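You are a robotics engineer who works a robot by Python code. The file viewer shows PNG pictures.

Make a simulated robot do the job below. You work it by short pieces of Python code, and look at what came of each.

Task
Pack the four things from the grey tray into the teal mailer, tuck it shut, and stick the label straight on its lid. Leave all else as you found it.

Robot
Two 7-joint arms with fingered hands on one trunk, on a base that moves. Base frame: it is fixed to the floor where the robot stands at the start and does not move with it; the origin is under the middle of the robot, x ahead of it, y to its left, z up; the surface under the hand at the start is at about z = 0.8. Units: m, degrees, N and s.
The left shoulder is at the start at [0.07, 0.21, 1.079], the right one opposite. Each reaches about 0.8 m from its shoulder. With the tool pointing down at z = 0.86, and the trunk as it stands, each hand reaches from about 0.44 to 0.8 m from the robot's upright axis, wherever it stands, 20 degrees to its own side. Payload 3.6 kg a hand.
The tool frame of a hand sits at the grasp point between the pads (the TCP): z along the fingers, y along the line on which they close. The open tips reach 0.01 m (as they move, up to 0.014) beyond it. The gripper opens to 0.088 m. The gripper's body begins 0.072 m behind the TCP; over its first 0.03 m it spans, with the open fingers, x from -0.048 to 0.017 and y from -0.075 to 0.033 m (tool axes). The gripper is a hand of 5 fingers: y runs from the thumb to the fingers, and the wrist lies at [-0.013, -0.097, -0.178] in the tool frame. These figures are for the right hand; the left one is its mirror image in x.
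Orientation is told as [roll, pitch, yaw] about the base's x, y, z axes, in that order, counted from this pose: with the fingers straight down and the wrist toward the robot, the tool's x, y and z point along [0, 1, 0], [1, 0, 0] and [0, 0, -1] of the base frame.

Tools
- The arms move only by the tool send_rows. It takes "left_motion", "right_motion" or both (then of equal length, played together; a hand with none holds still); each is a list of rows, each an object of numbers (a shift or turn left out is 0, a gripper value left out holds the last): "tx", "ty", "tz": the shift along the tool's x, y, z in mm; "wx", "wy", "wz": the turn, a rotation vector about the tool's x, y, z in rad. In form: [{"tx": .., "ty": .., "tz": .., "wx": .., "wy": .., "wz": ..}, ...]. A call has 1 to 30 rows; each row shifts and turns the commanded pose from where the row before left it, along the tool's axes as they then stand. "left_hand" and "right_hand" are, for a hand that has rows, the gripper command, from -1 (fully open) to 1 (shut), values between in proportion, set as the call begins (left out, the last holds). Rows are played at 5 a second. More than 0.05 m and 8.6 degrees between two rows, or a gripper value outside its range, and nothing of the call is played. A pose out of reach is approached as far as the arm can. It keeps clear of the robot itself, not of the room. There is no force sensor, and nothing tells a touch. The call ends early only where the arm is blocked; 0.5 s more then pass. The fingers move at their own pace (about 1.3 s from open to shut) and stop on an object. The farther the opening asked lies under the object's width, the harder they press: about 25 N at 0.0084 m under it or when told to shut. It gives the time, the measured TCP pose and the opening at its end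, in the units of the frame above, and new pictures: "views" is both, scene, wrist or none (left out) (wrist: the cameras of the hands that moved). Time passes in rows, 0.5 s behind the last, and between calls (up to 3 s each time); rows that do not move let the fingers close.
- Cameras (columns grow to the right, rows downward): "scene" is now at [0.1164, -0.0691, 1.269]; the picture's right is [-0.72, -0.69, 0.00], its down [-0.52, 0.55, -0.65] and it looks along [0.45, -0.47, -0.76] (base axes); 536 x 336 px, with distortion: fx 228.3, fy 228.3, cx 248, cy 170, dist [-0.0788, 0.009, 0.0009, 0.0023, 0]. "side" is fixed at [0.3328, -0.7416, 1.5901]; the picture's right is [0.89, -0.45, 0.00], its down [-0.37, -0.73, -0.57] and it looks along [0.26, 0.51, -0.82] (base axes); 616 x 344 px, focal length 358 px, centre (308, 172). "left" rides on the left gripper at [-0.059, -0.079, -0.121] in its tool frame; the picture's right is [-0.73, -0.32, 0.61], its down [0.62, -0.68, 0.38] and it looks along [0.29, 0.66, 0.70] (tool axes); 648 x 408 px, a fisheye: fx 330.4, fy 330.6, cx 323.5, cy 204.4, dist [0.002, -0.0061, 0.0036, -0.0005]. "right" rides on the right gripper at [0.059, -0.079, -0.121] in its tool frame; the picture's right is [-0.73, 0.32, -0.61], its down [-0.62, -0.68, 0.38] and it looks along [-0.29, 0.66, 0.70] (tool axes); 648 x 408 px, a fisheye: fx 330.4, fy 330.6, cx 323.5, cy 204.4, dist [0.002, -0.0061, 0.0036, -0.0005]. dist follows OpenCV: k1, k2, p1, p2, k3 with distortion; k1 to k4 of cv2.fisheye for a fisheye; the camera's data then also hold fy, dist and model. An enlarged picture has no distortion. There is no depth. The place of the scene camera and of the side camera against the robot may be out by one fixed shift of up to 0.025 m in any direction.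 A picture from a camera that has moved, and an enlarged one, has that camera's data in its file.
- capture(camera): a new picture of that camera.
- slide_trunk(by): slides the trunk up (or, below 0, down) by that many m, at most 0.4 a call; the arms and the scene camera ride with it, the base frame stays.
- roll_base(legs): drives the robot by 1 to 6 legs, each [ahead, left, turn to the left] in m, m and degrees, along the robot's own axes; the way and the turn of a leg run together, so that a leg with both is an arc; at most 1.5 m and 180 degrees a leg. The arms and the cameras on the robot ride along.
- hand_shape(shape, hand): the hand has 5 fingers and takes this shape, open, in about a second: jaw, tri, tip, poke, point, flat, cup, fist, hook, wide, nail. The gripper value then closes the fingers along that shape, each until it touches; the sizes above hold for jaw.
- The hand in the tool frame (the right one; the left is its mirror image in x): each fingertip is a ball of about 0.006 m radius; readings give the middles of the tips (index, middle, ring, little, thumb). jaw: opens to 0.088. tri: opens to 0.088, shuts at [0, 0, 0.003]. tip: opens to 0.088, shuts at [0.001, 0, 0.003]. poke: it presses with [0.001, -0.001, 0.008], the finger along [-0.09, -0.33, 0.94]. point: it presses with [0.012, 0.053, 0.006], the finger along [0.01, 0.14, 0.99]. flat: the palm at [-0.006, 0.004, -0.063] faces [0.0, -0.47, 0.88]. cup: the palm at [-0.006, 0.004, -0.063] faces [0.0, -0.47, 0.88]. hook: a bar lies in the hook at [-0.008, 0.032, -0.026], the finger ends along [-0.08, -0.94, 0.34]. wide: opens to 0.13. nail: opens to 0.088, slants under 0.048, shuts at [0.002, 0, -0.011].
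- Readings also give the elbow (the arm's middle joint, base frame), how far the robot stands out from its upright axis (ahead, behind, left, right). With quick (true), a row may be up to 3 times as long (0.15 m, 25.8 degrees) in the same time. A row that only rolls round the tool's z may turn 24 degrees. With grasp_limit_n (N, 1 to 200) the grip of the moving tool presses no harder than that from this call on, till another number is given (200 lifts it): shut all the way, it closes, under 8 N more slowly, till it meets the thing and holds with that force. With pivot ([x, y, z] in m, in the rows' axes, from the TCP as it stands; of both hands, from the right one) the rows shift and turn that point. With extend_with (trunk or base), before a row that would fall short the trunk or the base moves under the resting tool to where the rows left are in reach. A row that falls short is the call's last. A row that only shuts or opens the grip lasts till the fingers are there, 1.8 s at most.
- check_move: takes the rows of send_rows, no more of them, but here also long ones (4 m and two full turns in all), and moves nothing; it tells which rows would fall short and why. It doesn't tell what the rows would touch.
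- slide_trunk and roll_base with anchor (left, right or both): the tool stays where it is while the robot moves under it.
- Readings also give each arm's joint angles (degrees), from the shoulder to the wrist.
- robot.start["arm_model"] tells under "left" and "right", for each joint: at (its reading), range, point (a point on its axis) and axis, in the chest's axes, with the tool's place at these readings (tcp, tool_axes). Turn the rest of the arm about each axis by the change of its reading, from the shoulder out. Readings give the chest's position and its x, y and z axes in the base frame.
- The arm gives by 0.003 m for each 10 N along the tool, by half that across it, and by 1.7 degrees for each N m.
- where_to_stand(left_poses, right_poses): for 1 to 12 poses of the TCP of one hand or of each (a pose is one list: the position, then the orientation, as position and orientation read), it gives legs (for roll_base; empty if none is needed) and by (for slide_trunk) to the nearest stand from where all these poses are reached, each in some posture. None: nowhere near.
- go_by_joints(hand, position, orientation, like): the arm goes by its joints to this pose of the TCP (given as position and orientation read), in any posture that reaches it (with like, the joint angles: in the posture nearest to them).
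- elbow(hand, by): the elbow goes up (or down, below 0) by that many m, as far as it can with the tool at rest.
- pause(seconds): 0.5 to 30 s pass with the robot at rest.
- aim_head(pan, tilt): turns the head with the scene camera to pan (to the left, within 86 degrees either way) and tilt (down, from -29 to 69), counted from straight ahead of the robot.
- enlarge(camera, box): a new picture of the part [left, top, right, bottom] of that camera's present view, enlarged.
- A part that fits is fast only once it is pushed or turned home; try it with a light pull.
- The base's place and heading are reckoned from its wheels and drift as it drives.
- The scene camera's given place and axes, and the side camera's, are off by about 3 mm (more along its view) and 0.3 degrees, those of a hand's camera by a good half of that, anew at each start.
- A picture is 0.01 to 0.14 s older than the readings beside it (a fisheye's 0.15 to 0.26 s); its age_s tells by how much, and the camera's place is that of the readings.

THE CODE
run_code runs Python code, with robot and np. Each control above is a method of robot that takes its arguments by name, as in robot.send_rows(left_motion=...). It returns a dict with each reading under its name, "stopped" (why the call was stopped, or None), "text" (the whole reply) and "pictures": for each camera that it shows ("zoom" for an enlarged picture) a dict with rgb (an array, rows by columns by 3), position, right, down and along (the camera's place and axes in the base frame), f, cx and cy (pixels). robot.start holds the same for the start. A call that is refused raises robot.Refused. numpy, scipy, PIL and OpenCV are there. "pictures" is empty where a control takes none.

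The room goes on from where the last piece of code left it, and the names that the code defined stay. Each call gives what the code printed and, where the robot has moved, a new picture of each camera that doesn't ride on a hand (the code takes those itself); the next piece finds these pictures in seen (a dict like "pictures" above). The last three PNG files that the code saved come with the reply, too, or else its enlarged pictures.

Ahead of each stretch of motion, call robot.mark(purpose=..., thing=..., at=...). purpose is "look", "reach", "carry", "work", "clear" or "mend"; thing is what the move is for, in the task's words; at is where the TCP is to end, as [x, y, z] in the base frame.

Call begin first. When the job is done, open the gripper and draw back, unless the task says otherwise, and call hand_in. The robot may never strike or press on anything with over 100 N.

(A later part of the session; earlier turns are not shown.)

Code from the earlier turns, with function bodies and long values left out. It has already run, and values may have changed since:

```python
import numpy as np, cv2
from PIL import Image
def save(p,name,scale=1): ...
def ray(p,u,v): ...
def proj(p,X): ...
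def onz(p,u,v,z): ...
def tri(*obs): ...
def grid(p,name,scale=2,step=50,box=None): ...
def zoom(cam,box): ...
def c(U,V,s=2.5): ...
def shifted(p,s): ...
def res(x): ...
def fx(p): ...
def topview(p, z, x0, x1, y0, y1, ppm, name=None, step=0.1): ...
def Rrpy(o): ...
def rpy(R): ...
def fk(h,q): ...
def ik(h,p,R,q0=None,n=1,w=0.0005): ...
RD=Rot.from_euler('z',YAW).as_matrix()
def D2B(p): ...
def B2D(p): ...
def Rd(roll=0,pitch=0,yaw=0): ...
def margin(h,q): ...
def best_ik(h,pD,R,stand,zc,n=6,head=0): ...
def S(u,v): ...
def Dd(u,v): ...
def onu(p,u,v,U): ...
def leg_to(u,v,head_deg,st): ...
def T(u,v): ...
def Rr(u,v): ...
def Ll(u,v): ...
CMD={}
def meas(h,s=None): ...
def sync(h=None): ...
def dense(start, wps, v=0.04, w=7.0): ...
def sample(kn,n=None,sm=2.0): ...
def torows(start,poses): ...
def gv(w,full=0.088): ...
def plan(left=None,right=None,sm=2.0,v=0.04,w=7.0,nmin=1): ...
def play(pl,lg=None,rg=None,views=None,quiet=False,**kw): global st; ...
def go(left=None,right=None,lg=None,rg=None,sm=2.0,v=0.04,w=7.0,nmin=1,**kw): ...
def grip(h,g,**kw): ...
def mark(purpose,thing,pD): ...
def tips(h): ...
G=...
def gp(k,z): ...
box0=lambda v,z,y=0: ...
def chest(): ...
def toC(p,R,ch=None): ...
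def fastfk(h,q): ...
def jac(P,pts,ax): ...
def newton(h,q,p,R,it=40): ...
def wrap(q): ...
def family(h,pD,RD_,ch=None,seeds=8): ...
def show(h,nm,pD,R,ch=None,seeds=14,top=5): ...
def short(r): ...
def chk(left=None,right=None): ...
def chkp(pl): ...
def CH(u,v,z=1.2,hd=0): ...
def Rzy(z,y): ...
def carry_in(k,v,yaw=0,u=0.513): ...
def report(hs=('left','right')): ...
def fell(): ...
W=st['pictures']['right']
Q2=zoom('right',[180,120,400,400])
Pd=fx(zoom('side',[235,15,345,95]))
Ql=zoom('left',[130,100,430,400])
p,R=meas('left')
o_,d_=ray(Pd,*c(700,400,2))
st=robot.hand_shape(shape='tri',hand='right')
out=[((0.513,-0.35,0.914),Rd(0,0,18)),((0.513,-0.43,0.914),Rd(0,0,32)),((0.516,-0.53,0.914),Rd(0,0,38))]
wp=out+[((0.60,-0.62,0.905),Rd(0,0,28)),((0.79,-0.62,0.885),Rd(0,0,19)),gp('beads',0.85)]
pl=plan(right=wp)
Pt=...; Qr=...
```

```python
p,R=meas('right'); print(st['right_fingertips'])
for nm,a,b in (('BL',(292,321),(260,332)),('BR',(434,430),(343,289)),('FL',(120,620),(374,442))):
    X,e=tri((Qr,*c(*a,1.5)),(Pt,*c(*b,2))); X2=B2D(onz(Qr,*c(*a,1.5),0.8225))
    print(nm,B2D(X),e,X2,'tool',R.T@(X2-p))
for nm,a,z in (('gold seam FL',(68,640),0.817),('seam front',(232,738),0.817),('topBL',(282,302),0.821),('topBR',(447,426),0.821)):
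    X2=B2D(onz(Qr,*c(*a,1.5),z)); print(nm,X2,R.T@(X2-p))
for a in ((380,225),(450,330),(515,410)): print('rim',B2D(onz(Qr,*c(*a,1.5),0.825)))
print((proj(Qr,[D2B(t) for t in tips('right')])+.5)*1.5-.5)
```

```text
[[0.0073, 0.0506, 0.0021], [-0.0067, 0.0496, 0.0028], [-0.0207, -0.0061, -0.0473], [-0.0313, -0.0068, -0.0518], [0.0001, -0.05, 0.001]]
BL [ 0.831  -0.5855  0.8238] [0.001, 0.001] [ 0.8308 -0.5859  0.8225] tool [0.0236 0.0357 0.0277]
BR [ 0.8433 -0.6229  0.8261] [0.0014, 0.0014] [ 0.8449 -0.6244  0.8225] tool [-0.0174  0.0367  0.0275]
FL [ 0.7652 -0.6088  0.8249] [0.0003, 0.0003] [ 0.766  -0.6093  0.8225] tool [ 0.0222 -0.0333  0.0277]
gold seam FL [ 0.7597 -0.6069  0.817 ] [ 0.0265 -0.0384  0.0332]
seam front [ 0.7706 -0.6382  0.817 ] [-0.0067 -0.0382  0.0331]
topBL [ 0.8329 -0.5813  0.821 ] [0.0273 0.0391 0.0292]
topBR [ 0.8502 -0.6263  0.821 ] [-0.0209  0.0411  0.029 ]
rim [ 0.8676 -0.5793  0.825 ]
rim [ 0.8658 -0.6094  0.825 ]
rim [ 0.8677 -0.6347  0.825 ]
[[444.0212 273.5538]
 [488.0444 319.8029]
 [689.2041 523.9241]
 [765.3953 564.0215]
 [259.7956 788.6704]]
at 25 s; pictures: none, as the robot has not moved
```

```python
sync('right'); p,R=CMD['right']
tgt=p+R@np.array([0.003,0.0015,0]); Rg=Rd(0,0,19)
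mark('reach','beads case',(tgt[0],tgt[1],0.818))
go(right=[((tgt[0],tgt[1],0.838),Rg),((tgt[0],tgt[1],0.818),Rg)],v=0.012)
print(tips('right')[[0,1,4]])
grip('right',gv(0.068),grasp_limit_n=10); print(st['right_fingertips']); w0=st['right_width']
zpick=meas('right')[0][2]
sync('right'); p=CMD['right'][0]
def inpath(v,yaw,u,zc=0.916,zend=0.86):
    return [((0.60,-0.615,0.91),Rd(0,0,30)),((0.516,-0.53,zc),Rd(0,0,38)),((0.513,-0.43,zc),Rd(0,0,32)),((u,v-0.01,zc),Rd(0,0,yaw+10)),((u,v,zend),Rd(0,0,yaw))]
if 0.073<w0<0.083:
    mark('carry','beads case',(0.518,-0.25,zpick+0.001))
    go(right=[((p[0]-0.005,p[1],0.85),None)],v=0.016,views='wrist'); print(st['right_fingertips'])
    save(st['pictures']['right'],'a.png',1.5)
    if abs(st['right_width']-w0)<0.002:
        pl=plan(right=[((0.76,-0.617,0.88),None)]+inpath(-0.25,6,0.518))
        if chkp(pl):
            play(pl,views='wrist'); print(st['right_fingertips'])
            save(st['pictures']['right'],'b.png',1.5)
            if not fell() and abs(st['right_width']-w0)<0.003:
                sync('right')
                go(right=[((0.518,-0.25,zpick+0.001),Rd(0,0,4))],v=0.016)
                if not fell():
                    mark('clear','beads case',(0.518,-0.25,zpick+0.001))
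                    grip('right',-1,views='wrist'); save(st['pictures']['right'],'c.png',1.5)
```

```text
rows 5
right p [ 0.8064 -0.6164  0.8171] rpy [ 0.  -0.2 19.1] err mm [ 1.3  0.1 -0.9] deg [ 0.1 -0.2  0.1] w 0.0831 q [75.4, 33.1, -107.7, 49.3, 101.0, -25.4, -5.0] elb [ 0.461 -0.707  1.124]
t 26.1 stopped None chest z 1.2029
[[ 0.8518 -0.5929  0.8152]
 [ 0.8555 -0.6065  0.8145]
 [ 0.7591 -0.6327  0.8159]]
rows 1
right p [ 0.8064 -0.6165  0.8169] rpy [-0.1 -0.2 19.1] err mm [ 1.4 -0.  -1.1] deg [-0.  -0.2  0.1] w 0.0753 q [75.4, 33.1, -107.7, 49.3, 100.9, -25.3, -4.9] elb [ 0.461 -0.707  1.124]
t 27.1 stopped None chest z 1.2029
[[0.0071, 0.0465, 0.0031], [-0.0071, 0.0457, 0.003], [-0.0212, -0.0061, -0.0483], [-0.03, -0.0064, -0.0543], [0.0004, -0.0423, 0.0028]]
rows 5
right p [ 0.7988 -0.6161  0.8508] rpy [-0.1 -0.3 19.1] err mm [-2.7  0.4  0.8] deg [ 0.  -0.1 -0. ] w 0.0759 q [82.8, 36.9, -114.2, 58.6, 97.9, -25.5, 3.6] elb [ 0.456 -0.726  1.157]
t 28.6 stopped None chest z 1.2
[[0.0083, 0.0462, 0.0025], [-0.007, 0.0456, 0.0032], [-0.0207, -0.0056, -0.0549], [-0.0301, -0.0049, -0.0592], [-0.0001, -0.0437, 0.002]]
every row is in reach
rows 19
right p [ 0.5184 -0.2496  0.8589] rpy [ 0.1 -0.1  5.9] err mm [ 0.4  0.4 -1.1] deg [ 0.1 -0.1 -0.1] w 0.0756 q [85.9, -2.1, -117.3, 107.0, 41.4, -80.4, 118.4] elb [ 0.5   -0.526  1.162]
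t 33.1 stopped None chest z 1.1989
[[0.0074, 0.046, 0.0029], [-0.0077, 0.0452, 0.002], [-0.0205, -0.0036, -0.0551], [-0.0311, -0.0049, -0.0599], [-0.0001, -0.0437, 0.002]]
rows 5
right p [ 0.5203 -0.2505  0.8185] rpy [-0.2  0.2  4.1] err mm [ 2.3 -0.5  0.6] deg [-0.2  0.2  0.1] w 0.0765 q [79.2, -2.6, -118.8, 101.9, 36.7, -80.4, 118.4] elb [ 0.493 -0.52   1.127]
t 34.6 stopped None chest z 1.1984
rows 1
right p [ 0.5203 -0.2505  0.8186] rpy [-0.2  0.2  4.1] err mm [ 2.3 -0.5  0.7] deg [-0.2  0.2  0.1] w 0.0798 q [79.2, -2.6, -118.8, 102.0, 36.7, -80.4, 118.4] elb [ 0.493 -0.52   1.127]
t 39.7 stopped None chest z 1.1984
at 40 s; pictures: scene, side, a.png, b.png, c.png
```

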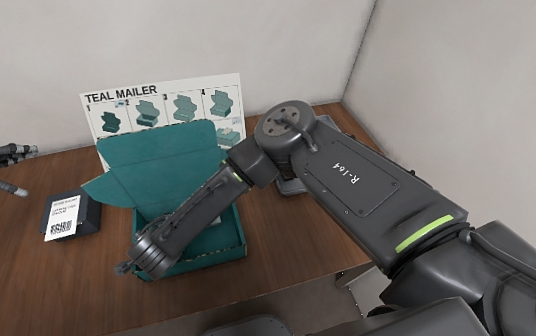

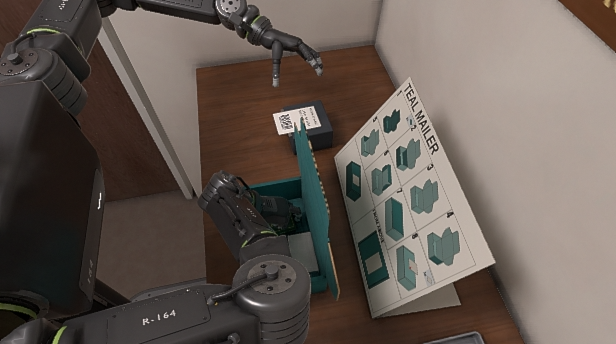

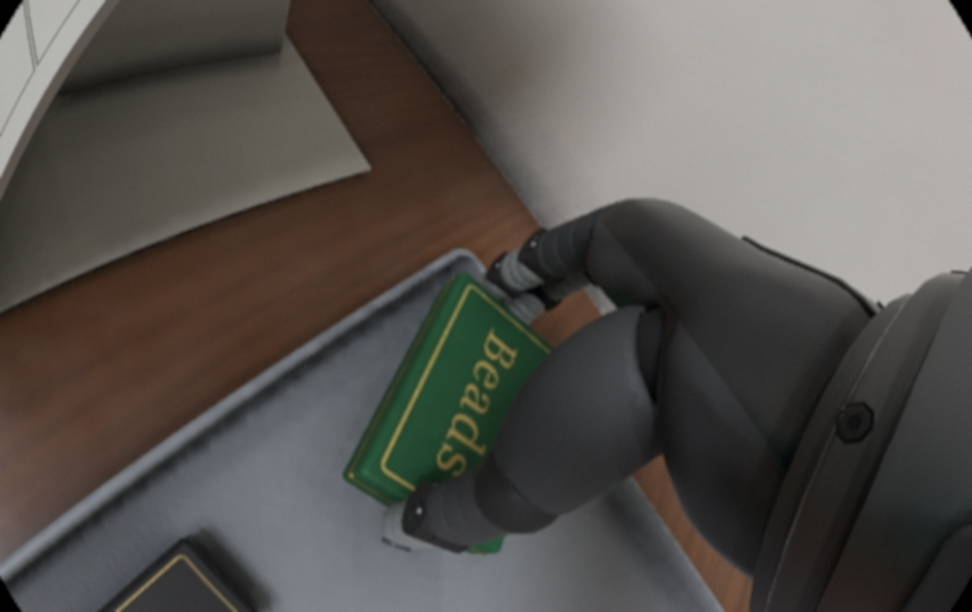

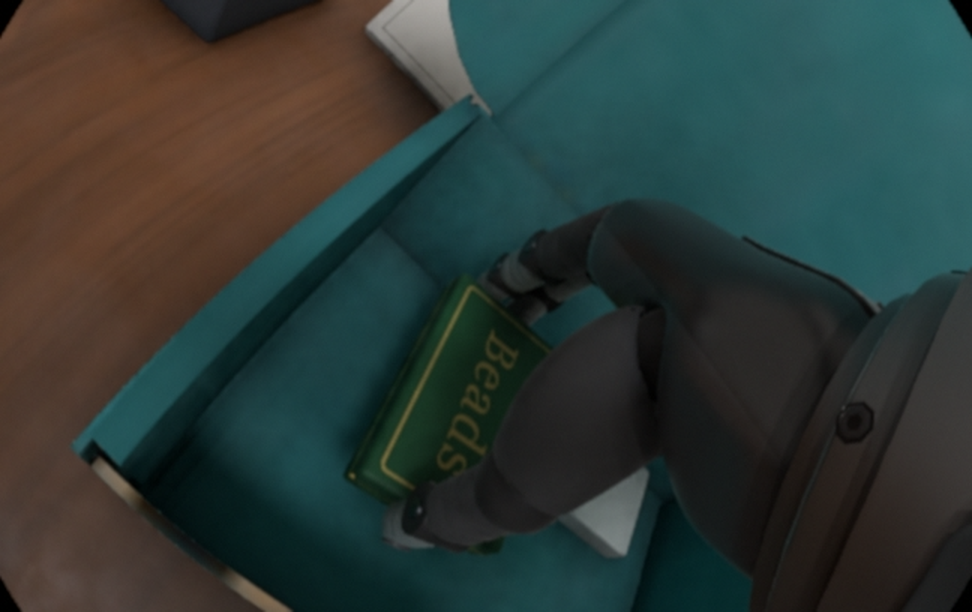

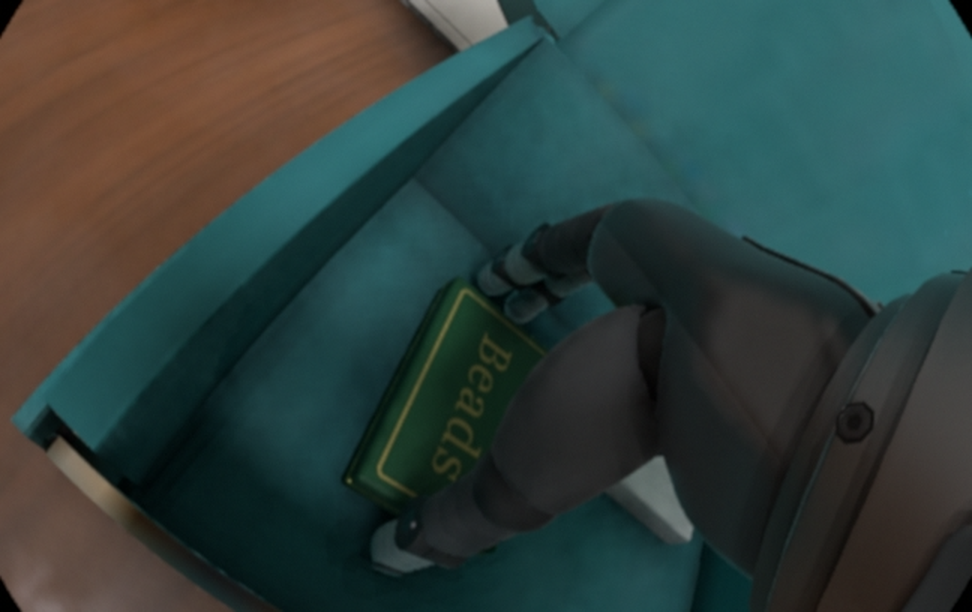

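```python
print(st['text']); print(tips('right'))
Qr=zoom('right',[200,100,480,400]); save(Qr,'a.png',1.5)
Pd=fx(zoom('side',[255,170,335,260])); save(Pd,'b.png',2)
```

```text
t: 39.7
left_position: [0.5884, -0.1963, 1.0564]
left_orientation: [-50.1, -9.8, -14.7]
left_width: 0.0875
left_shape: jaw
left_fingertips: [[-0.005, 0.0494, 0.0022], [0.0089, 0.0503, 0.0031], [0.0229, 0.0504, -0.0003], [0.0364, 0.0471, -0.0158], [0.0002, -0.0498, 0.0013]]
left_joint angles: [94.2, 89.9, -104.3, 107.3, 143.0, -27.2, -7.6]
left_elbow: [0.2536, 0.0995, 1.1919]
right_position: [0.4377, -0.3766, 0.8186]
right_orientation: [-0.2, 0.2, -10.9]
right_width: 0.0798
right_shape: tri
right_fingertips: [[0.0082, 0.05, 0.0015], [-0.0082, 0.05, 0.0038], [-0.0209, -0.0063, -0.0473], [-0.0311, -0.0063, -0.0521], [0.0002, -0.0494, 0.0011]]
right_joint angles: [79.2, -2.6, -118.8, 102.0, 36.7, -80.4, 118.4]
right_elbow: [0.3415, -0.6302, 1.127]
right joints allow a turn about the tool's z of: [40.0, -170.0]
trunk travel left (down, up): [-0.735, 0.205]
robot x, y, heading: [0.0274, -0.3796, -14.8]
stands out: [0.559, 0.267, 0.577, 0.271]
chest position: [0.0312, -0.3742, 1.1984]
chest axes: [[0.9678, -0.2517, -0.0011], [0.2517, 0.9678, -0.001], [0.0013, 0.0006, 1.0]]
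head pan, tilt: [-15.1, 52.0]
[[ 0.5695 -0.2387  0.8169]
 [ 0.5707 -0.2551  0.8147]
 [ 0.5156 -0.2716  0.866 ]
 [ 0.5164 -0.2818  0.8708]
 [ 0.471  -0.2538  0.8177]]
at 43 s; pictures: a.png, b.png
```

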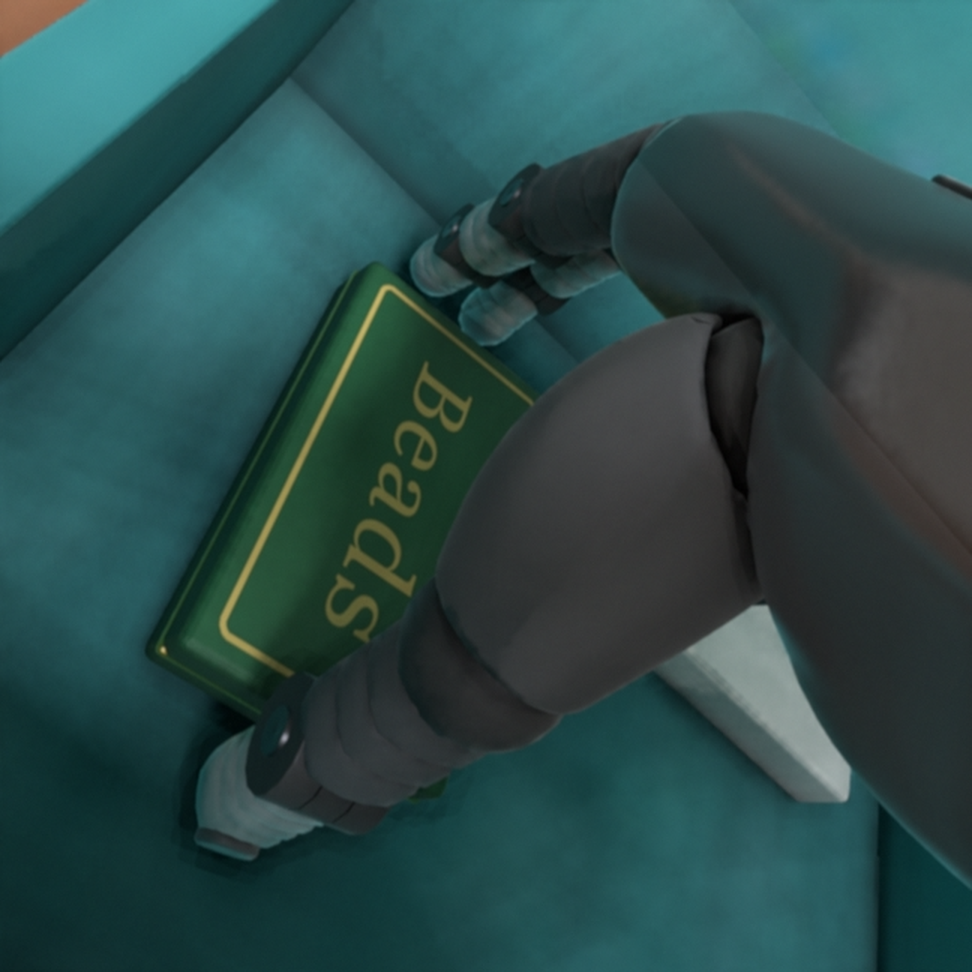

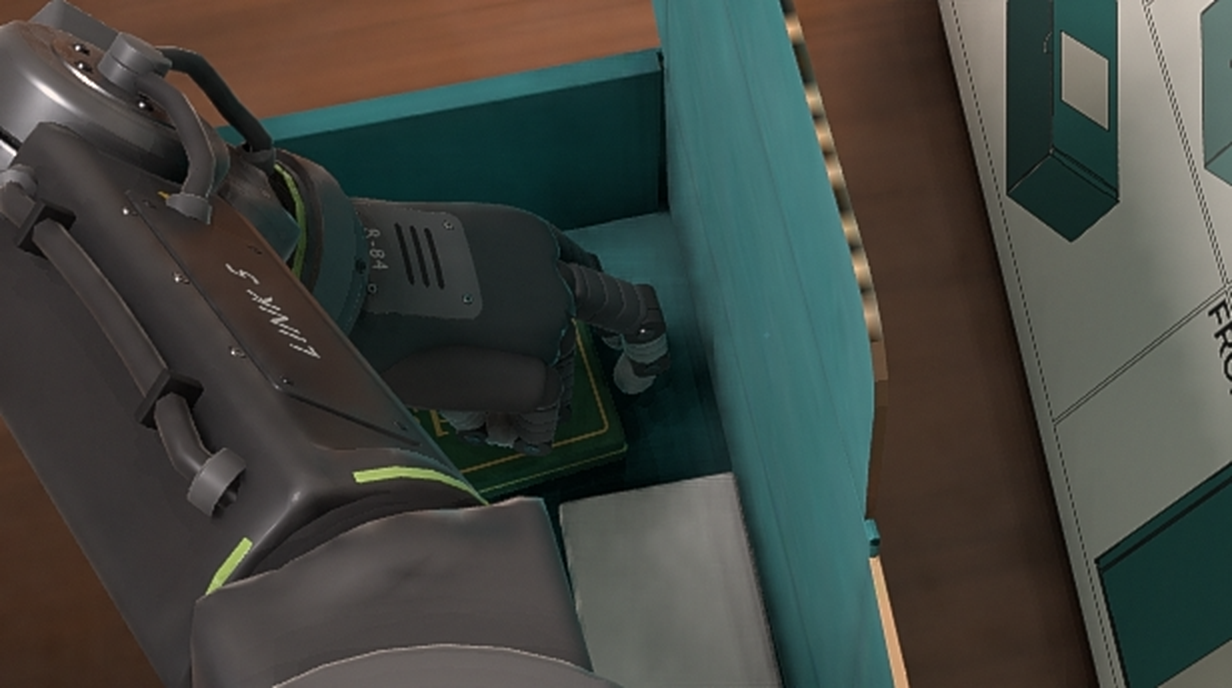

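```python
sync('right'); p=CMD['right'][0]
pl1=plan(right=[((0.518,p[1],0.85),None,0.025),((0.515,-0.265,0.914),Rd(0,0,16))])
c0=CMD['right']; CMD['right']=pl1['right'][-1]
G['oud']=((0.6705,-0.614),92.3,0.032)
pl2=plan(right=[((0.513,-0.43,0.914),Rd(0,0,32)),((0.516,-0.53,0.914),Rd(0,0,42)),((0.60,-0.615,0.90),Rd(0,0,75)),((0.665,-0.615,0.875),Rd(0,0,92.3)),gp('oud',0.85)])
CMD['right']=c0
if chkp({'right':pl1['right']+pl2['right']+[gp('oud',0.818)]}):
    mark('clear','beads case',pl1['right'][-1][0]); play(pl1)
    if not fell():
        mark('reach','oud oil box',gp('oud',0.818)[0]); play(pl2,rg=gv(0.045))
        Qr=zoom('right',[200,100,480,400]); save(Qr,'a.png',1.5)
        Pt=fx(zoom('scene',[245,130,335,200])); save(Pt,'b.png',2)
        print(st['right_fingertips']); print(tips('right'))
```

```text
every row is in reach
rows 5
right p [ 0.5122 -0.2645  0.9163] rpy [-0.1 -0.2 15.6] err mm [-2.8  0.5  2.3] deg [-0.  -0.2 -0.4] w 0.0798 q [99.6, 1.7, -118.1, 117.6, 46.9, -72.6, 115.3] elb [ 0.502 -0.547  1.238]
t 46.8 stopped None chest z 1.2001
rows 17
right p [ 0.6661 -0.6148  0.8503] rpy [-0.1 -0.1 92.2] err mm [-4.4 -0.8  0.3] deg [ 0.1 -0.1 -0.1] w 0.0448 q [79.5, 47.2, -106.6, 65.5, 135.2, -60.1, -93.1] elb [ 0.421 -0.771  1.15 ]
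t 51.2 stopped None chest z 1.2011
[[0.0073, 0.0291, 0.0032], [-0.0071, 0.0284, 0.0031], [-0.0217, -0.0058, -0.0469], [-0.0311, -0.0063, -0.0521], [-0.0003, -0.0292, 0.0028]]
[[ 0.6577 -0.586   0.8471]
 [ 0.6721 -0.5862  0.8473]
 [ 0.688  -0.6199  0.8972]
 [ 0.6974 -0.62    0.9024]
 [ 0.6676 -0.644   0.8474]]
at 51 s; pictures: scene, side, a.png, b.png
```

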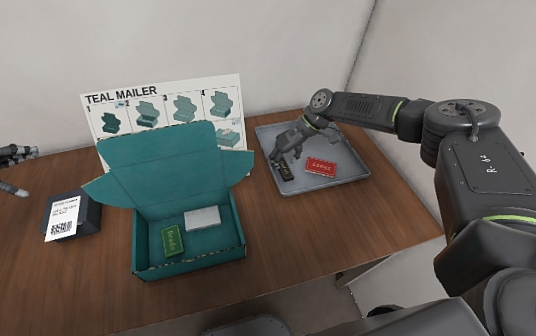

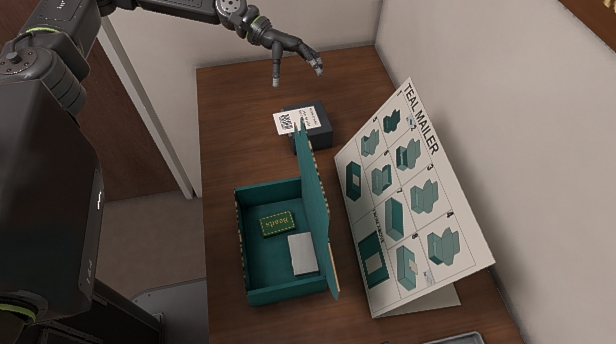

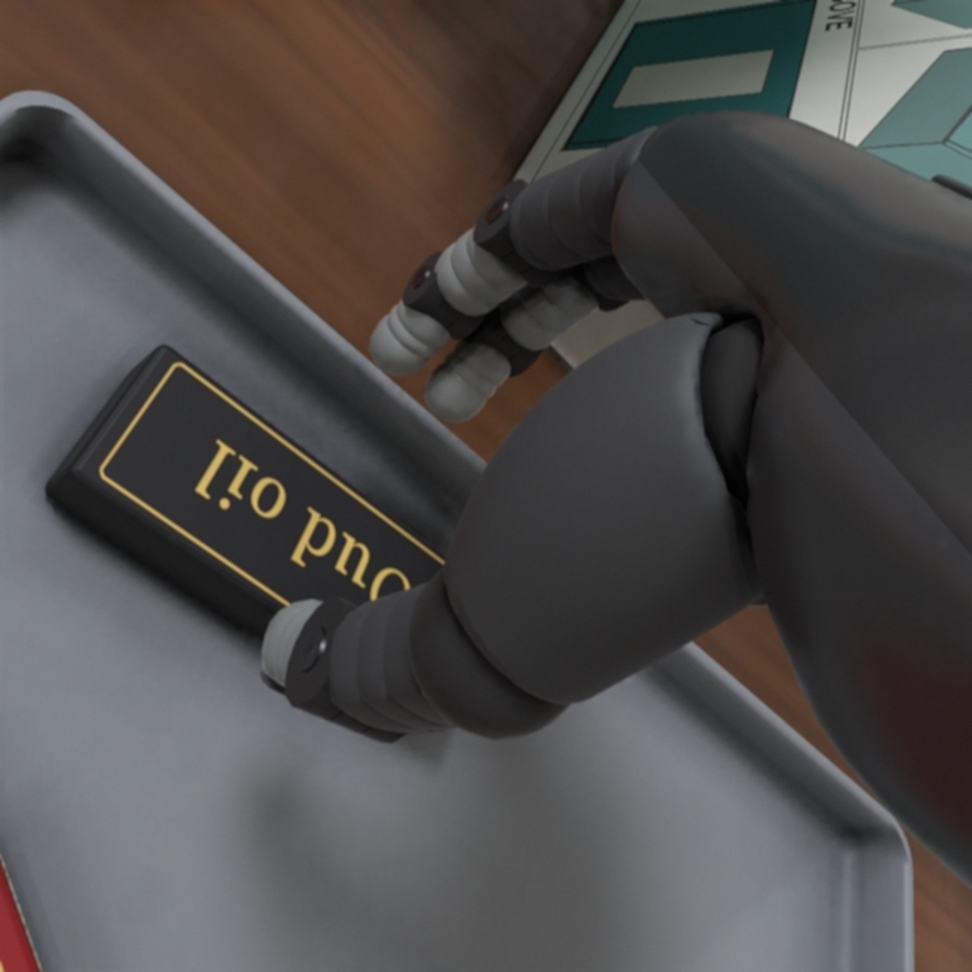

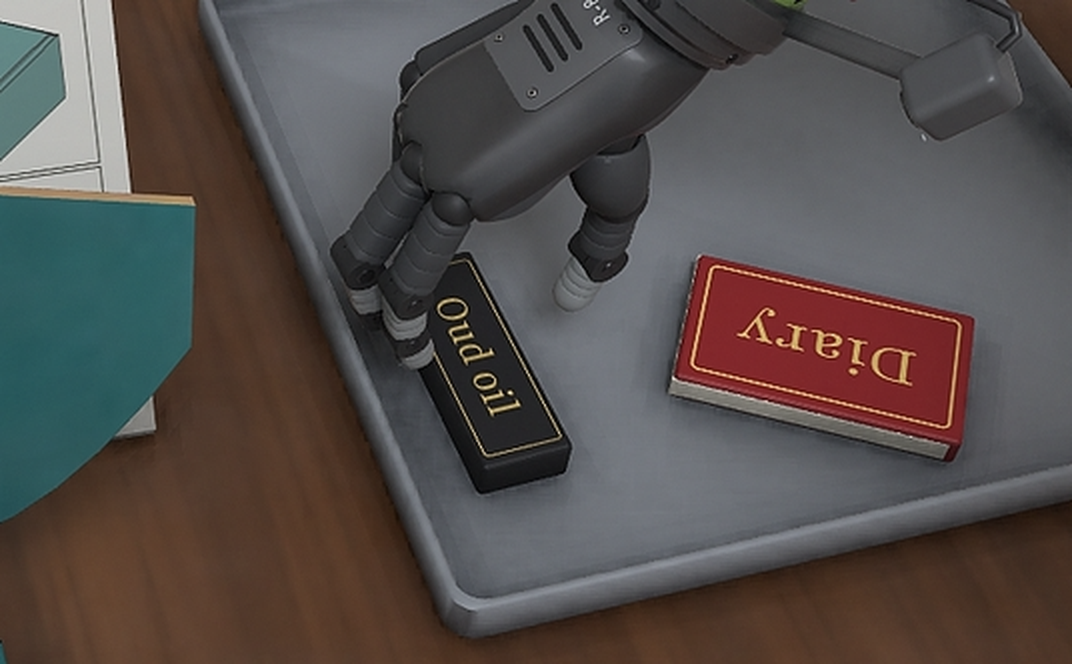

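```python
p,R=meas('right')
for nm,a,b in (('FL',(177,361),(483,460)),('FR',(100,472),(563,439))):
    X,e=tri((Qr,*c(*a,1.5)),(Pt,*c(*b,2))); X2=B2D(onz(Qr,*c(*a,1.5),0.822))
    print(nm,B2D(X),e,X2,'tool',R.T@(X2-p))
X2=B2D(onz(Qr,*c(443,562,1.5),0.822)); print(X2,R.T@(X2-p))
for a in ((250,305),(440,455)): print('rim inner',B2D(onz(Qr,*c(*a,1.5),0.824)))
Ps=fx(zoom('scene',[125,185,255,285])); 
def topD(p,z,u0,u1,v0,v1,ppm=4000,name=None,step=0.02):
    us=np.arange(u1,u0,-1/ppm); vs=np.arange(v1,v0,-1/ppm); V,U=np.meshgrid(vs,us)
    P=np.stack([U.ravel(),V.ravel(),np.full(U.size,z)],-1)@RD.T; uv=proj(p,P)
    im=cv2.remap(p['rgb'],uv[:,0].reshape(U.shape).astype(np.float32),uv[:,1].reshape(U.shape).astype(np.float32),cv2.INTER_CUBIC)
    for u in np.arange(np.ceil(u0/step)*step,u1,step):
        r=int(round((u1-u)*ppm)); cv2.putText(im,'%.2f'%u,(2,r+4),0,.4,(255,255,0),1)
        for v in np.arange(np.ceil(v0/step)*step,v1,step): cv2.drawMarker(im,(int(round((v1-v)*ppm)),r),(255,255,0),cv2.MARKER_CROSS,5)
    for v in np.arange(np.ceil(v0/step)*step,v1,step): cv2.putText(im,'%.2f'%v,(int(round((v1-v)*ppm))-20,12),0,.4,(255,255,0),1)
    if name: Image.fromarray(im).save(name)
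    return im
topD(Ps,0.823,0.42,0.62,-0.45,-0.16,name='a.png');
```

```text
FL [ 0.6289 -0.601   0.819 ] [0.0013, 0.0013] [ 0.6274 -0.6037  0.822 ] tool [0.0383 0.0125 0.0283]
FR [ 0.6297 -0.6287  0.8203] [0.0011, 0.0011] [ 0.6286 -0.6302  0.822 ] tool [ 0.0381 -0.0139  0.0282]
[ 0.698  -0.6011  0.822 ] [-0.0323  0.0125  0.0284]
rim inner [ 0.632  -0.5839  0.824 ]
rim inner [ 0.686  -0.5814  0.824 ]
at 51 s; pictures: a.png
```

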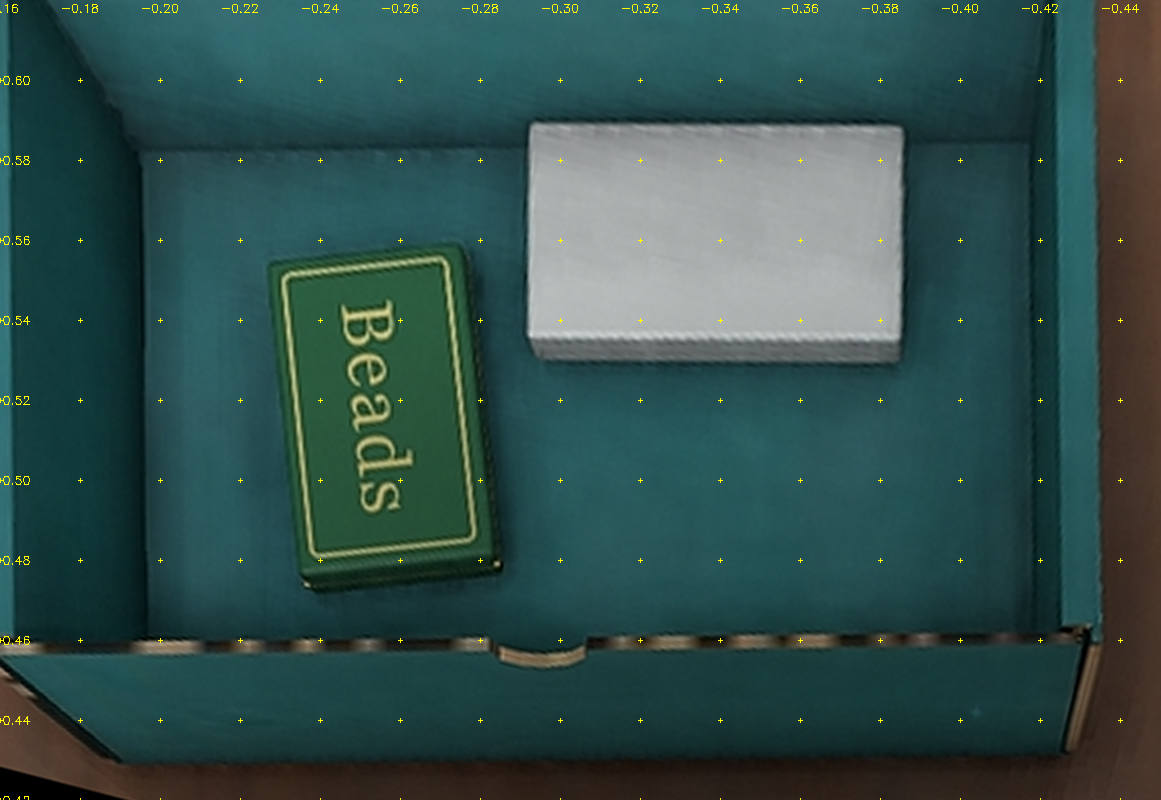

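```python
sync('right'); p,R=CMD['right']
tgt=p+R@np.array([-0.002,-0.0025,0]); Rg=Rd(0,0,92.3)
mark('reach','oud oil box',(tgt[0],tgt[1],0.818))
go(right=[((tgt[0],tgt[1],0.838),Rg),((tgt[0],tgt[1],0.8183),Rg)],v=0.012)
grip('right',gv(0.020),grasp_limit_n=10); print(st['right_fingertips'])
def gap(h='right'):
    f=np.array(st[h+'_fingertips']); return (f[0,1]+f[1,1])/2-f[4,1]-0.012
w0=gap(); print('gap',w0)
zpick=meas('right')[0][2]
sync('right'); p=CMD['right'][0]
if 0.027<w0<0.036:
    mark('carry','oud oil box',(0.497,-0.341,zpick+0.001))
    pl=plan(right=[((p[0],p[1]-0.002,0.855),None,0.018),((0.60,-0.612,0.91),Rd(0,0,66)),((0.516,-0.54,0.916),Rd(0,0,42)),((0.508,-0.43,0.916),Rd(0,0,30)),((0.50,-0.348,0.912),Rd(0,0,16)),((0.498,-0.341,0.85),Rd(0,0,6))])
    if chkp({'right':pl['right']+[(np.array([0.497,-0.341,0.818]),Rd(0,0,4))]}):
        play(pl,views='wrist'); print(gap())
        save(st['pictures']['right'],'b.png',1.5)
        if not fell() and abs(gap()-w0)<0.003:
            sync('right')
            go(right=[((0.497,-0.341,zpick+0.001),Rd(0,0,4))],v=0.016)
            if not fell():
                mark('clear','oud oil box',(0.497,-0.341,zpick+0.001))
                grip('right',gv(0.043),views='wrist'); save(st['pictures']['right'],'c.png',1.5); print(gap())
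```

```text
rows 5
right p [ 0.6704 -0.6163  0.8212] rpy [-0.2 -0.5 92.1] err mm [2.2 1.  2.9] deg [ 0.5 -0.2 -0.2] w 0.0452 q [74.5, 44.1, -104.3, 58.7, 136.3, -60.6, -97.8] elb [ 0.429 -0.753  1.129]
t 52.8 stopped None chest z 1.2014
rows 1
right p [ 0.669  -0.6174  0.8184] rpy [-0.1  0.  92.2] err mm [ 0.8 -0.1  0.1] deg [ 0.  -0.1 -0.1] w 0.0287 q [74.4, 44.0, -104.7, 58.7, 135.9, -60.3, -97.5] elb [ 0.425 -0.757  1.128]
t 54.0 stopped None chest z 1.2006
[[0.007, 0.0197, 0.0033], [-0.0066, 0.0196, 0.0036], [-0.0213, -0.0064, -0.05], [-0.0299, -0.0066, -0.0543], [0.0004, -0.0208, 0.0018]]
gap 0.02845
every row is in reach
rows 18
right p [ 0.4971 -0.3368  0.8488] rpy [0.2 0.3 6.2] err mm [-0.9  4.2 -1.2] deg [0.2 0.3 0.2] w 0.0282 q [88.7, 10.5, -124.7, 123.5, 33.8, -80.5, 124.6] elb [ 0.505 -0.593  1.171]
t 58.2 stopped None chest z 1.1962
0.02795
rows 4
right p [ 0.4983 -0.3429  0.8219] rpy [-0.2 -0.2  4.2] err mm [ 1.3 -1.9  2.5] deg [-0.2 -0.2  0.2] w 0.0282 q [85.1, 9.7, -127.3, 120.2, 30.4, -80.7, 127.0] elb [ 0.501 -0.592  1.152]
t 59.3 stopped None chest z 1.1967
rows 1
right p [ 0.4985 -0.3429  0.8221] rpy [-0.2 -0.2  4.1] err mm [ 1.5 -1.9  2.7] deg [-0.2 -0.2  0.1] w 0.0419 q [85.1, 9.7, -127.3, 120.2, 30.5, -80.7, 127.0] elb [ 0.501 -0.592  1.152]
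t 60.7 stopped None chest z 1.1967
0.0426
at 61 s; pictures: scene, side, b.png, c.png
```

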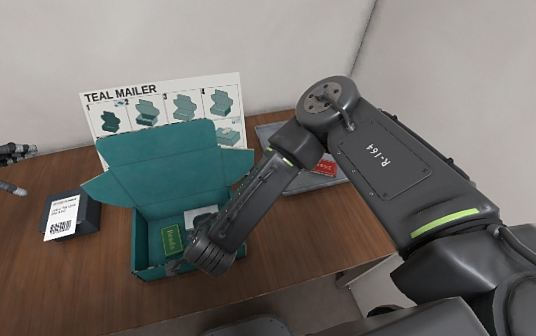

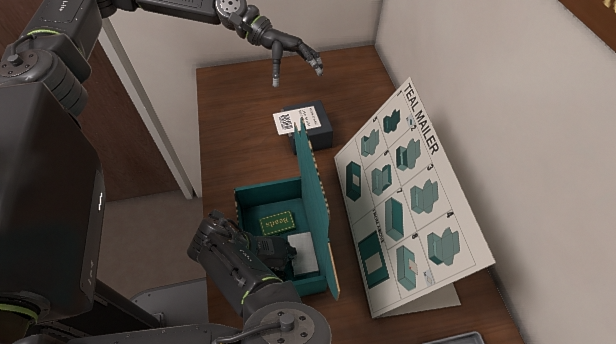

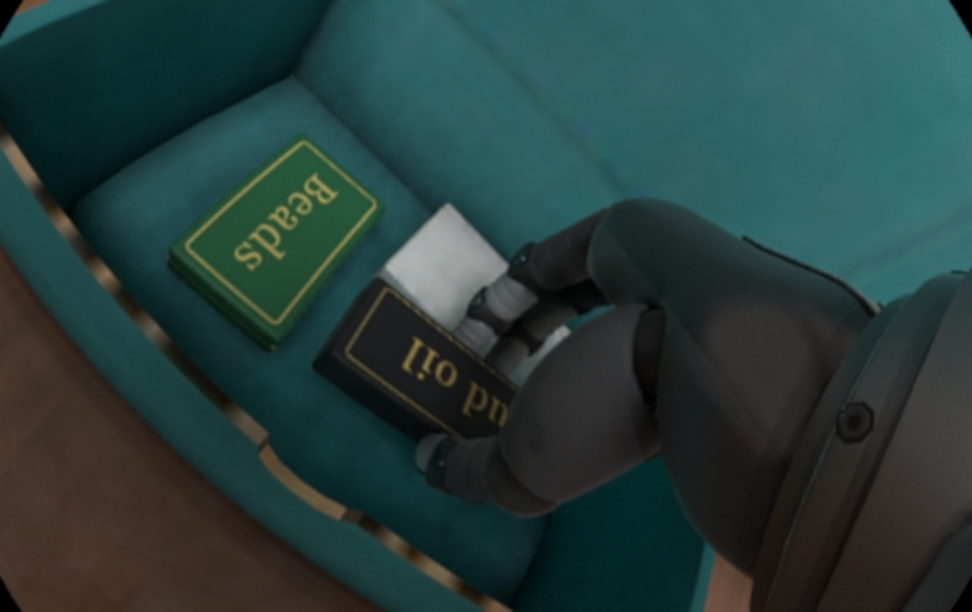

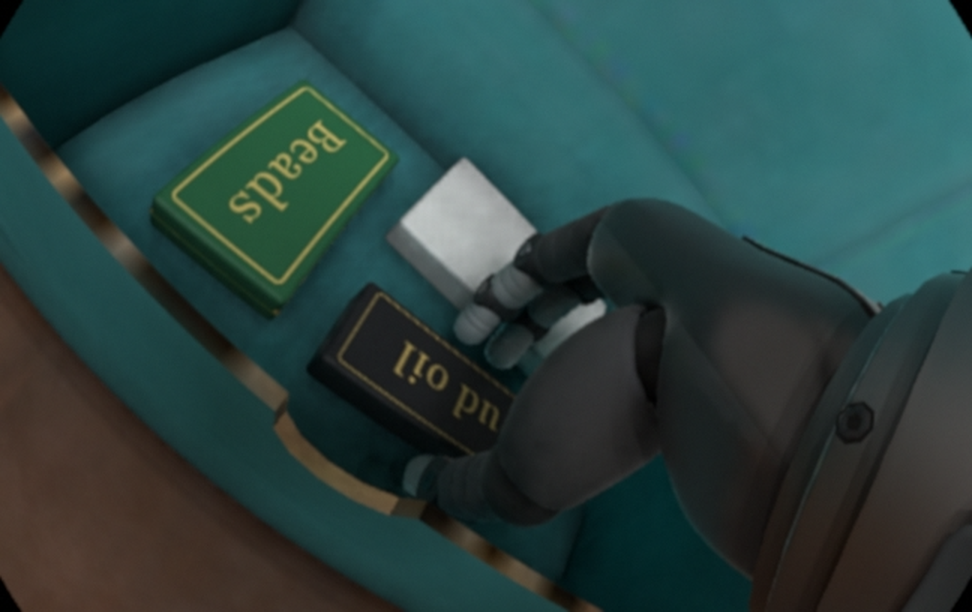

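```python
sync('right'); p=CMD['right'][0]
pl1=plan(right=[((0.499,p[1],0.85),None,0.025),((0.508,-0.355,0.914),Rd(0,0,18))])
c0=CMD['right']; CMD['right']=pl1['right'][-1]
pl2=plan(right=[((0.513,-0.43,0.914),Rd(0,0,32)),((0.518,-0.53,0.914),Rd(0,0,36)),((0.60,-0.65,0.89),Rd(0,0,0)),gp('diary',0.85)])
CMD['right']=c0
if chkp({'right':pl1['right']+pl2['right']+[gp('diary',0.818)]}):
    mark('clear','oud oil box',pl1['right'][-1][0]); play(pl1)
    if not fell():
        mark('reach','diary',gp('diary',0.818)[0]); play(pl2,rg=gv(0.072))
        Qr=zoom('right',[200,100,480,400]); save(Qr,'a.png',1.5)
        Pt=fx(zoom('scene',[275,130,365,200])); save(Pt,'b.png',2)
        print(st['right_fingertips']); print(tips('right'))
        Ps=fx(zoom('scene',[125,185,255,285])); topD(Ps,0.823,0.42,0.62,-0.45,-0.16,name='c.png');
```

```text
every row is in reach
rows 6
right p [ 0.509  -0.3552  0.9126] rpy [-0.1 -0.1 17.7] err mm [ 1.  -0.2 -1.4] deg [-0.1 -0.1 -0.3] w 0.0422 q [103.2, 16.6, -127.0, 131.3, 36.8, -68.2, 116.1] elb [ 0.493 -0.631  1.253]
t 62.4 stopped None chest z 1.2026
rows 17
right p [ 0.6429 -0.7292  0.8484] rpy [ -0.1   0.3 -33. ] err mm [-2.8  0.3 -1.6] deg [ 0.1  0.3 -0.3] w 0.072 q [85.6, 65.2, -117.7, 102.9, 36.7, -57.0, 97.8] elb [ 0.349 -0.831  1.176]
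t 66.1 stopped None chest z 1.2035
[[0.0068, 0.0423, 0.0036], [-0.0073, 0.0412, 0.0031], [-0.0211, -0.0054, -0.047], [-0.0297, -0.0069, -0.0516], [0.0005, -0.0425, 0.0037]]
[[ 0.6821 -0.7466  0.8446]
 [ 0.6735 -0.7578  0.8451]
 [ 0.6272 -0.7441  0.8955]
 [ 0.6213 -0.7505  0.9001]
 [ 0.6076 -0.7057  0.8449]]
at 66 s; pictures: scene, side, a.png, b.png, c.png
```

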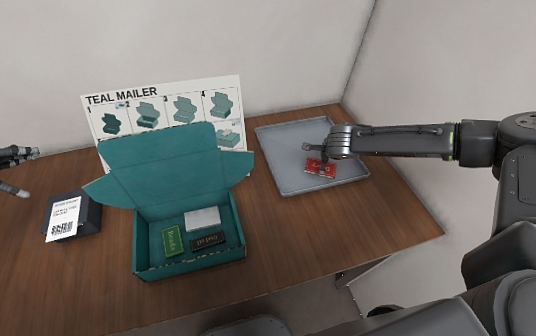

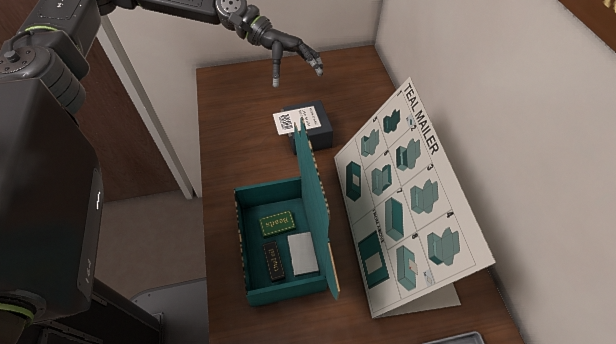

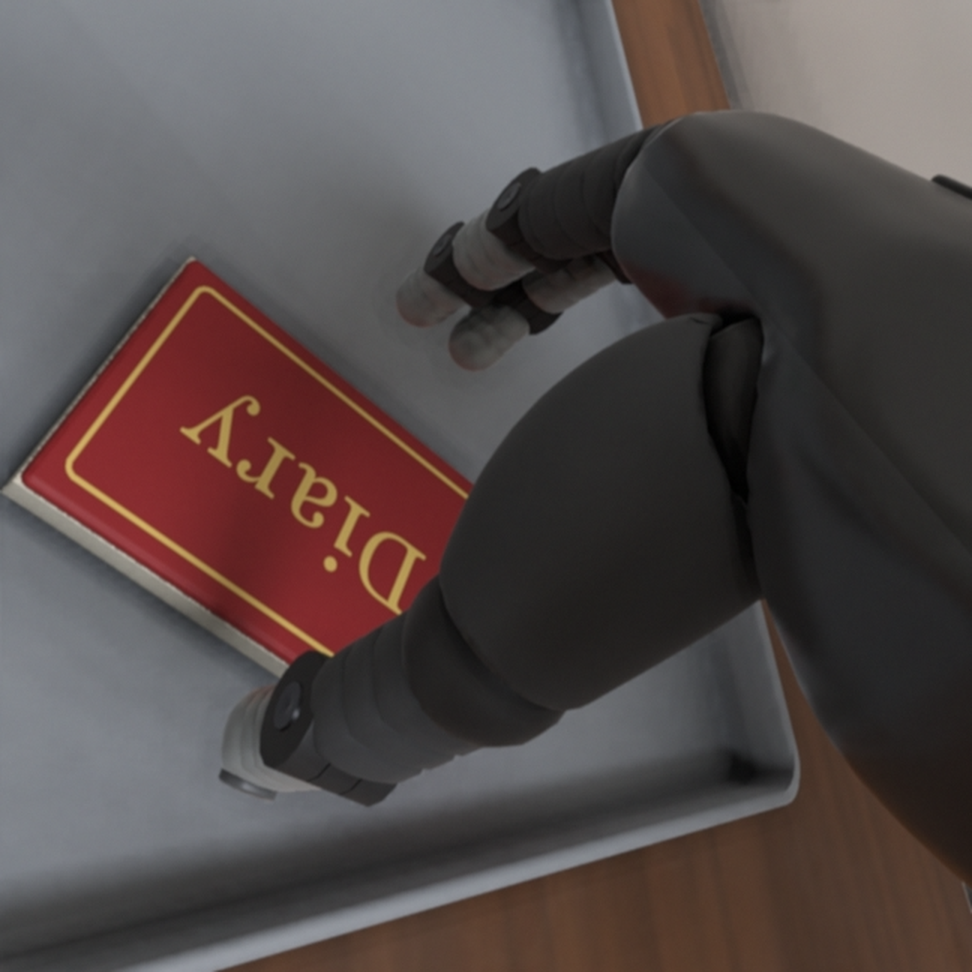

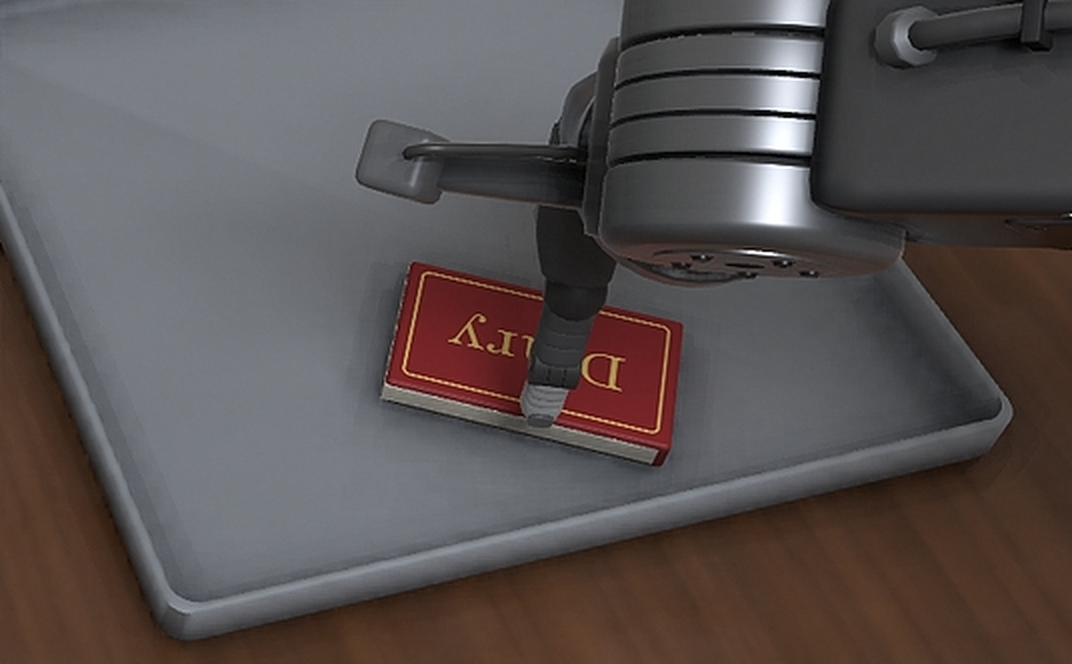

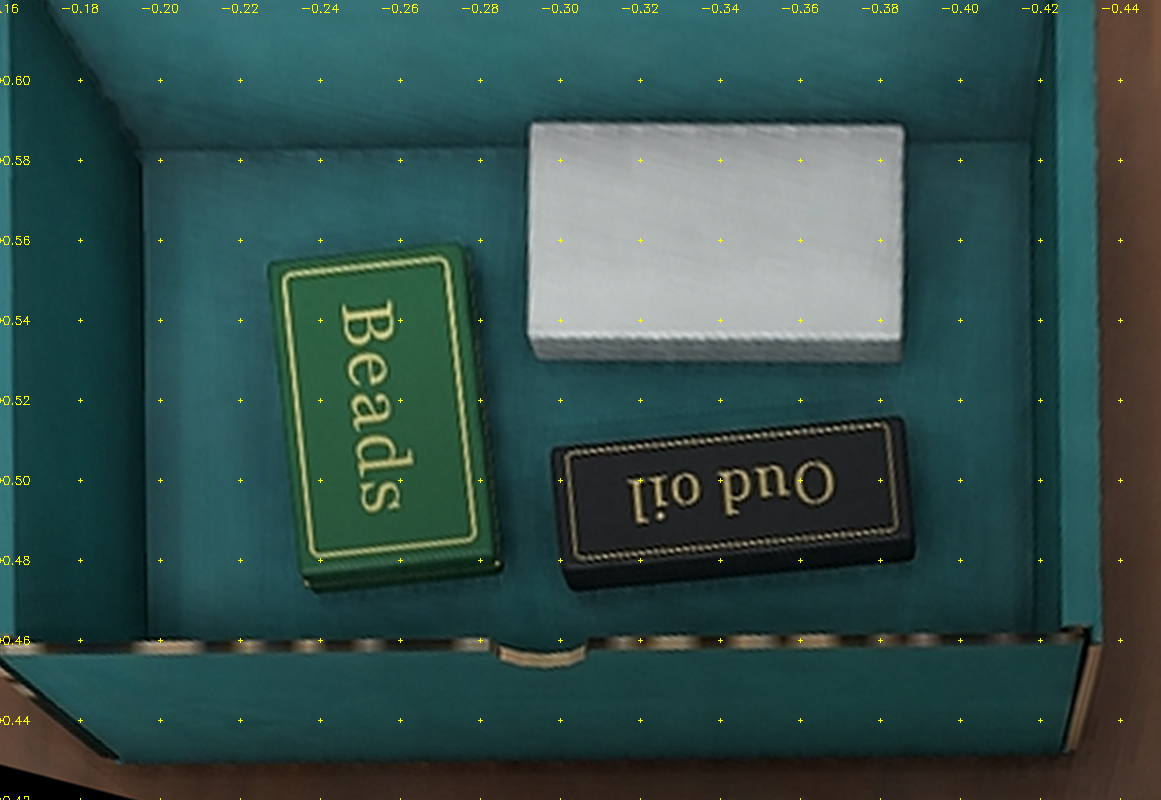

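```python
p,R=meas('right')
for nm,a,b in (('BL',(203,286),(421,270)),('FL',(67,468),(401,374)),('botFL',(1,490),(380,398))):
    X,e=tri((Qr,*c(*a,1.5)),(Pt,*c(*b,2))); X2=B2D(onz(Qr,*c(*a,1.5),0.819))
    print(nm,B2D(X),e,X2,'tool',R.T@(X2-p))
for a in ((466,496),(332,655)):
    X2=B2D(onz(Qr,*c(*a,1.5),0.819)); print(X2,R.T@(X2-p))
```

```text
BL [ 0.6905 -0.7078  0.8186] [0.0009, 0.0009] [ 0.69   -0.7084  0.819 ] tool [0.0432 0.0283 0.0292]
FL [ 0.6539 -0.6853  0.811 ] [0.0004, 0.0004] [ 0.6516 -0.6832  0.819 ] tool [ 0.0434 -0.0177  0.0294]
botFL [ 0.6512 -0.6771  0.8037] [0.0003, 0.0003] [ 0.6475 -0.6732  0.819 ] tool [ 0.0496 -0.0266  0.0295]
[ 0.6495 -0.7705  0.819 ] [-0.031   0.0281  0.0293]
[ 0.6187 -0.7321  0.819 ] [-0.0156 -0.0186  0.0295]
at 66 s; pictures: none, as the robot has not moved
```

```python
sync('right'); p,R=CMD['right']
tgt=p+R@np.array([0.001,0.0045,0]); Rg=Rd(0,0,-33)
mark('reach','diary',(tgt[0],tgt[1],0.8175))
go(right=[((tgt[0],tgt[1],0.838),Rg),((tgt[0],tgt[1],0.8172),Rg)],v=0.012)
print(tips('right')[[0,1,4]])
grip('right',gv(0.044),grasp_limit_n=9); print(st['right_fingertips'])
w0=gap(); print('gap',w0); print(tips('right')[[0,1,4]])
zpick=meas('right')[0][2]
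sync('right'); p=CMD['right'][0]
if 0.048<w0<0.058:
    mark('carry','diary',(0.526,-0.338,zpick+0.0145))
    go(right=[((p[0]-0.003,p[1]+0.003,0.85),None)],v=0.016,views='wrist'); print(gap())
    save(st['pictures']['right'],'a.png',1.5)
    if abs(gap()-w0)<0.002:
        pl=plan(right=[((0.585,-0.635,0.905),Rd(0,0,8)),((0.516,-0.545,0.918),Rd(0,0,38)),((0.511,-0.43,0.918),Rd(0,0,30)),((0.52,-0.342,0.912),Rd(0,0,14)),((0.525,-0.338,0.86),Rd(0,0,5))])
        if chkp({'right':pl['right']+[(np.array([0.526,-0.338,0.832]),Rd(0,0,3))]}):
            play(pl,views='wrist'); print(gap())
            save(st['pictures']['right'],'b.png',1.5)
            if not fell() and abs(gap()-w0)<0.003:
                sync('right')
                go(right=[((0.526,-0.338,zpick+0.0142),Rd(0,0,3))],v=0.014)
                if not fell():
                    mark('clear','diary',(0.526,-0.338,zpick+0.0142))
                    grip('right',gv(0.068),views='wrist'); save(st['pictures']['right'],'c.png',1.5); print(gap())
```

```text
rows 5
right p [ 0.6479 -0.7308  0.818 ] rpy [  0.1  -0.1 -32.9] err mm [0.7 0.  0.8] deg [ 0.  -0.1  0.1] w 0.072 q [80.9, 62.3, -117.5, 98.3, 33.1, -53.9, 101.3] elb [ 0.356 -0.821  1.164]
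t 67.5 stopped None chest z 1.2035
[[ 0.6871 -0.7481  0.8145]
 [ 0.6786 -0.7593  0.815 ]
 [ 0.6125 -0.7073  0.8142]]
rows 1
right p [ 0.6478 -0.7311  0.8179] rpy [  0.1  -0.1 -32.9] err mm [ 0.5 -0.3  0.7] deg [ 0.  -0.1  0.1] w 0.0531 q [80.8, 62.3, -117.5, 98.3, 33.0, -53.9, 101.3] elb [ 0.356 -0.821  1.164]
t 68.7 stopped None chest z 1.2035
[[0.0076, 0.0326, 0.002], [-0.0068, 0.0329, 0.0034], [-0.0216, -0.0059, -0.0501], [-0.0303, -0.0065, -0.0554], [-0.0001, -0.0334, 0.0033]]
gap 0.054150000000000004
[[ 0.6793 -0.7425  0.816 ]
 [ 0.6717 -0.7547  0.8145]
 [ 0.6197 -0.7131  0.8145]]
rows 5
right p [ 0.6449 -0.7295  0.8491] rpy [  0.1  -0.1 -32.9] err mm [ 0.1 -1.4 -0.9] deg [ 0. -0.  0.] w 0.0532 q [88.5, 65.0, -120.4, 103.6, 37.0, -57.0, 98.6] elb [ 0.351 -0.828  1.178]
t 70.1 stopped None chest z 1.1968
0.05425000000000001
every row is in reach
rows 19
right p [ 0.5257 -0.3391  0.8592] rpy [0.  0.2 5. ] err mm [ 0.7 -1.1 -0.8] deg [-0.   0.2  0. ] w 0.0531 q [88.6, 13.2, -122.1, 120.1, 35.2, -78.3, 119.7] elb [ 0.501 -0.609  1.18 ]
t 74.4 stopped None chest z 1.2002
0.05425000000000001
rows 4
right p [ 0.5257 -0.3371  0.8305] rpy [-0.2 -0.1  2.9] err mm [-0.3  0.9 -1.6] deg [-0.2 -0.1 -0.1] w 0.0531 q [84.2, 11.4, -123.2, 116.1, 32.3, -79.1, 121.4] elb [ 0.5   -0.602  1.154]
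t 75.6 stopped None chest z 1.2001
rows 1
right p [ 0.5256 -0.3369  0.8302] rpy [-0.2 -0.1  2.9] err mm [-0.4  1.1 -1.9] deg [-0.2 -0.1 -0.1] w 0.0683 q [84.2, 11.4, -123.2, 116.0, 32.3, -79.2, 121.5] elb [ 0.5   -0.602  1.154]
t 77.2 stopped None chest z 1.2001
0.06899999999999999
at 77 s; pictures: scene, side, a.png, b.png, c.png
```

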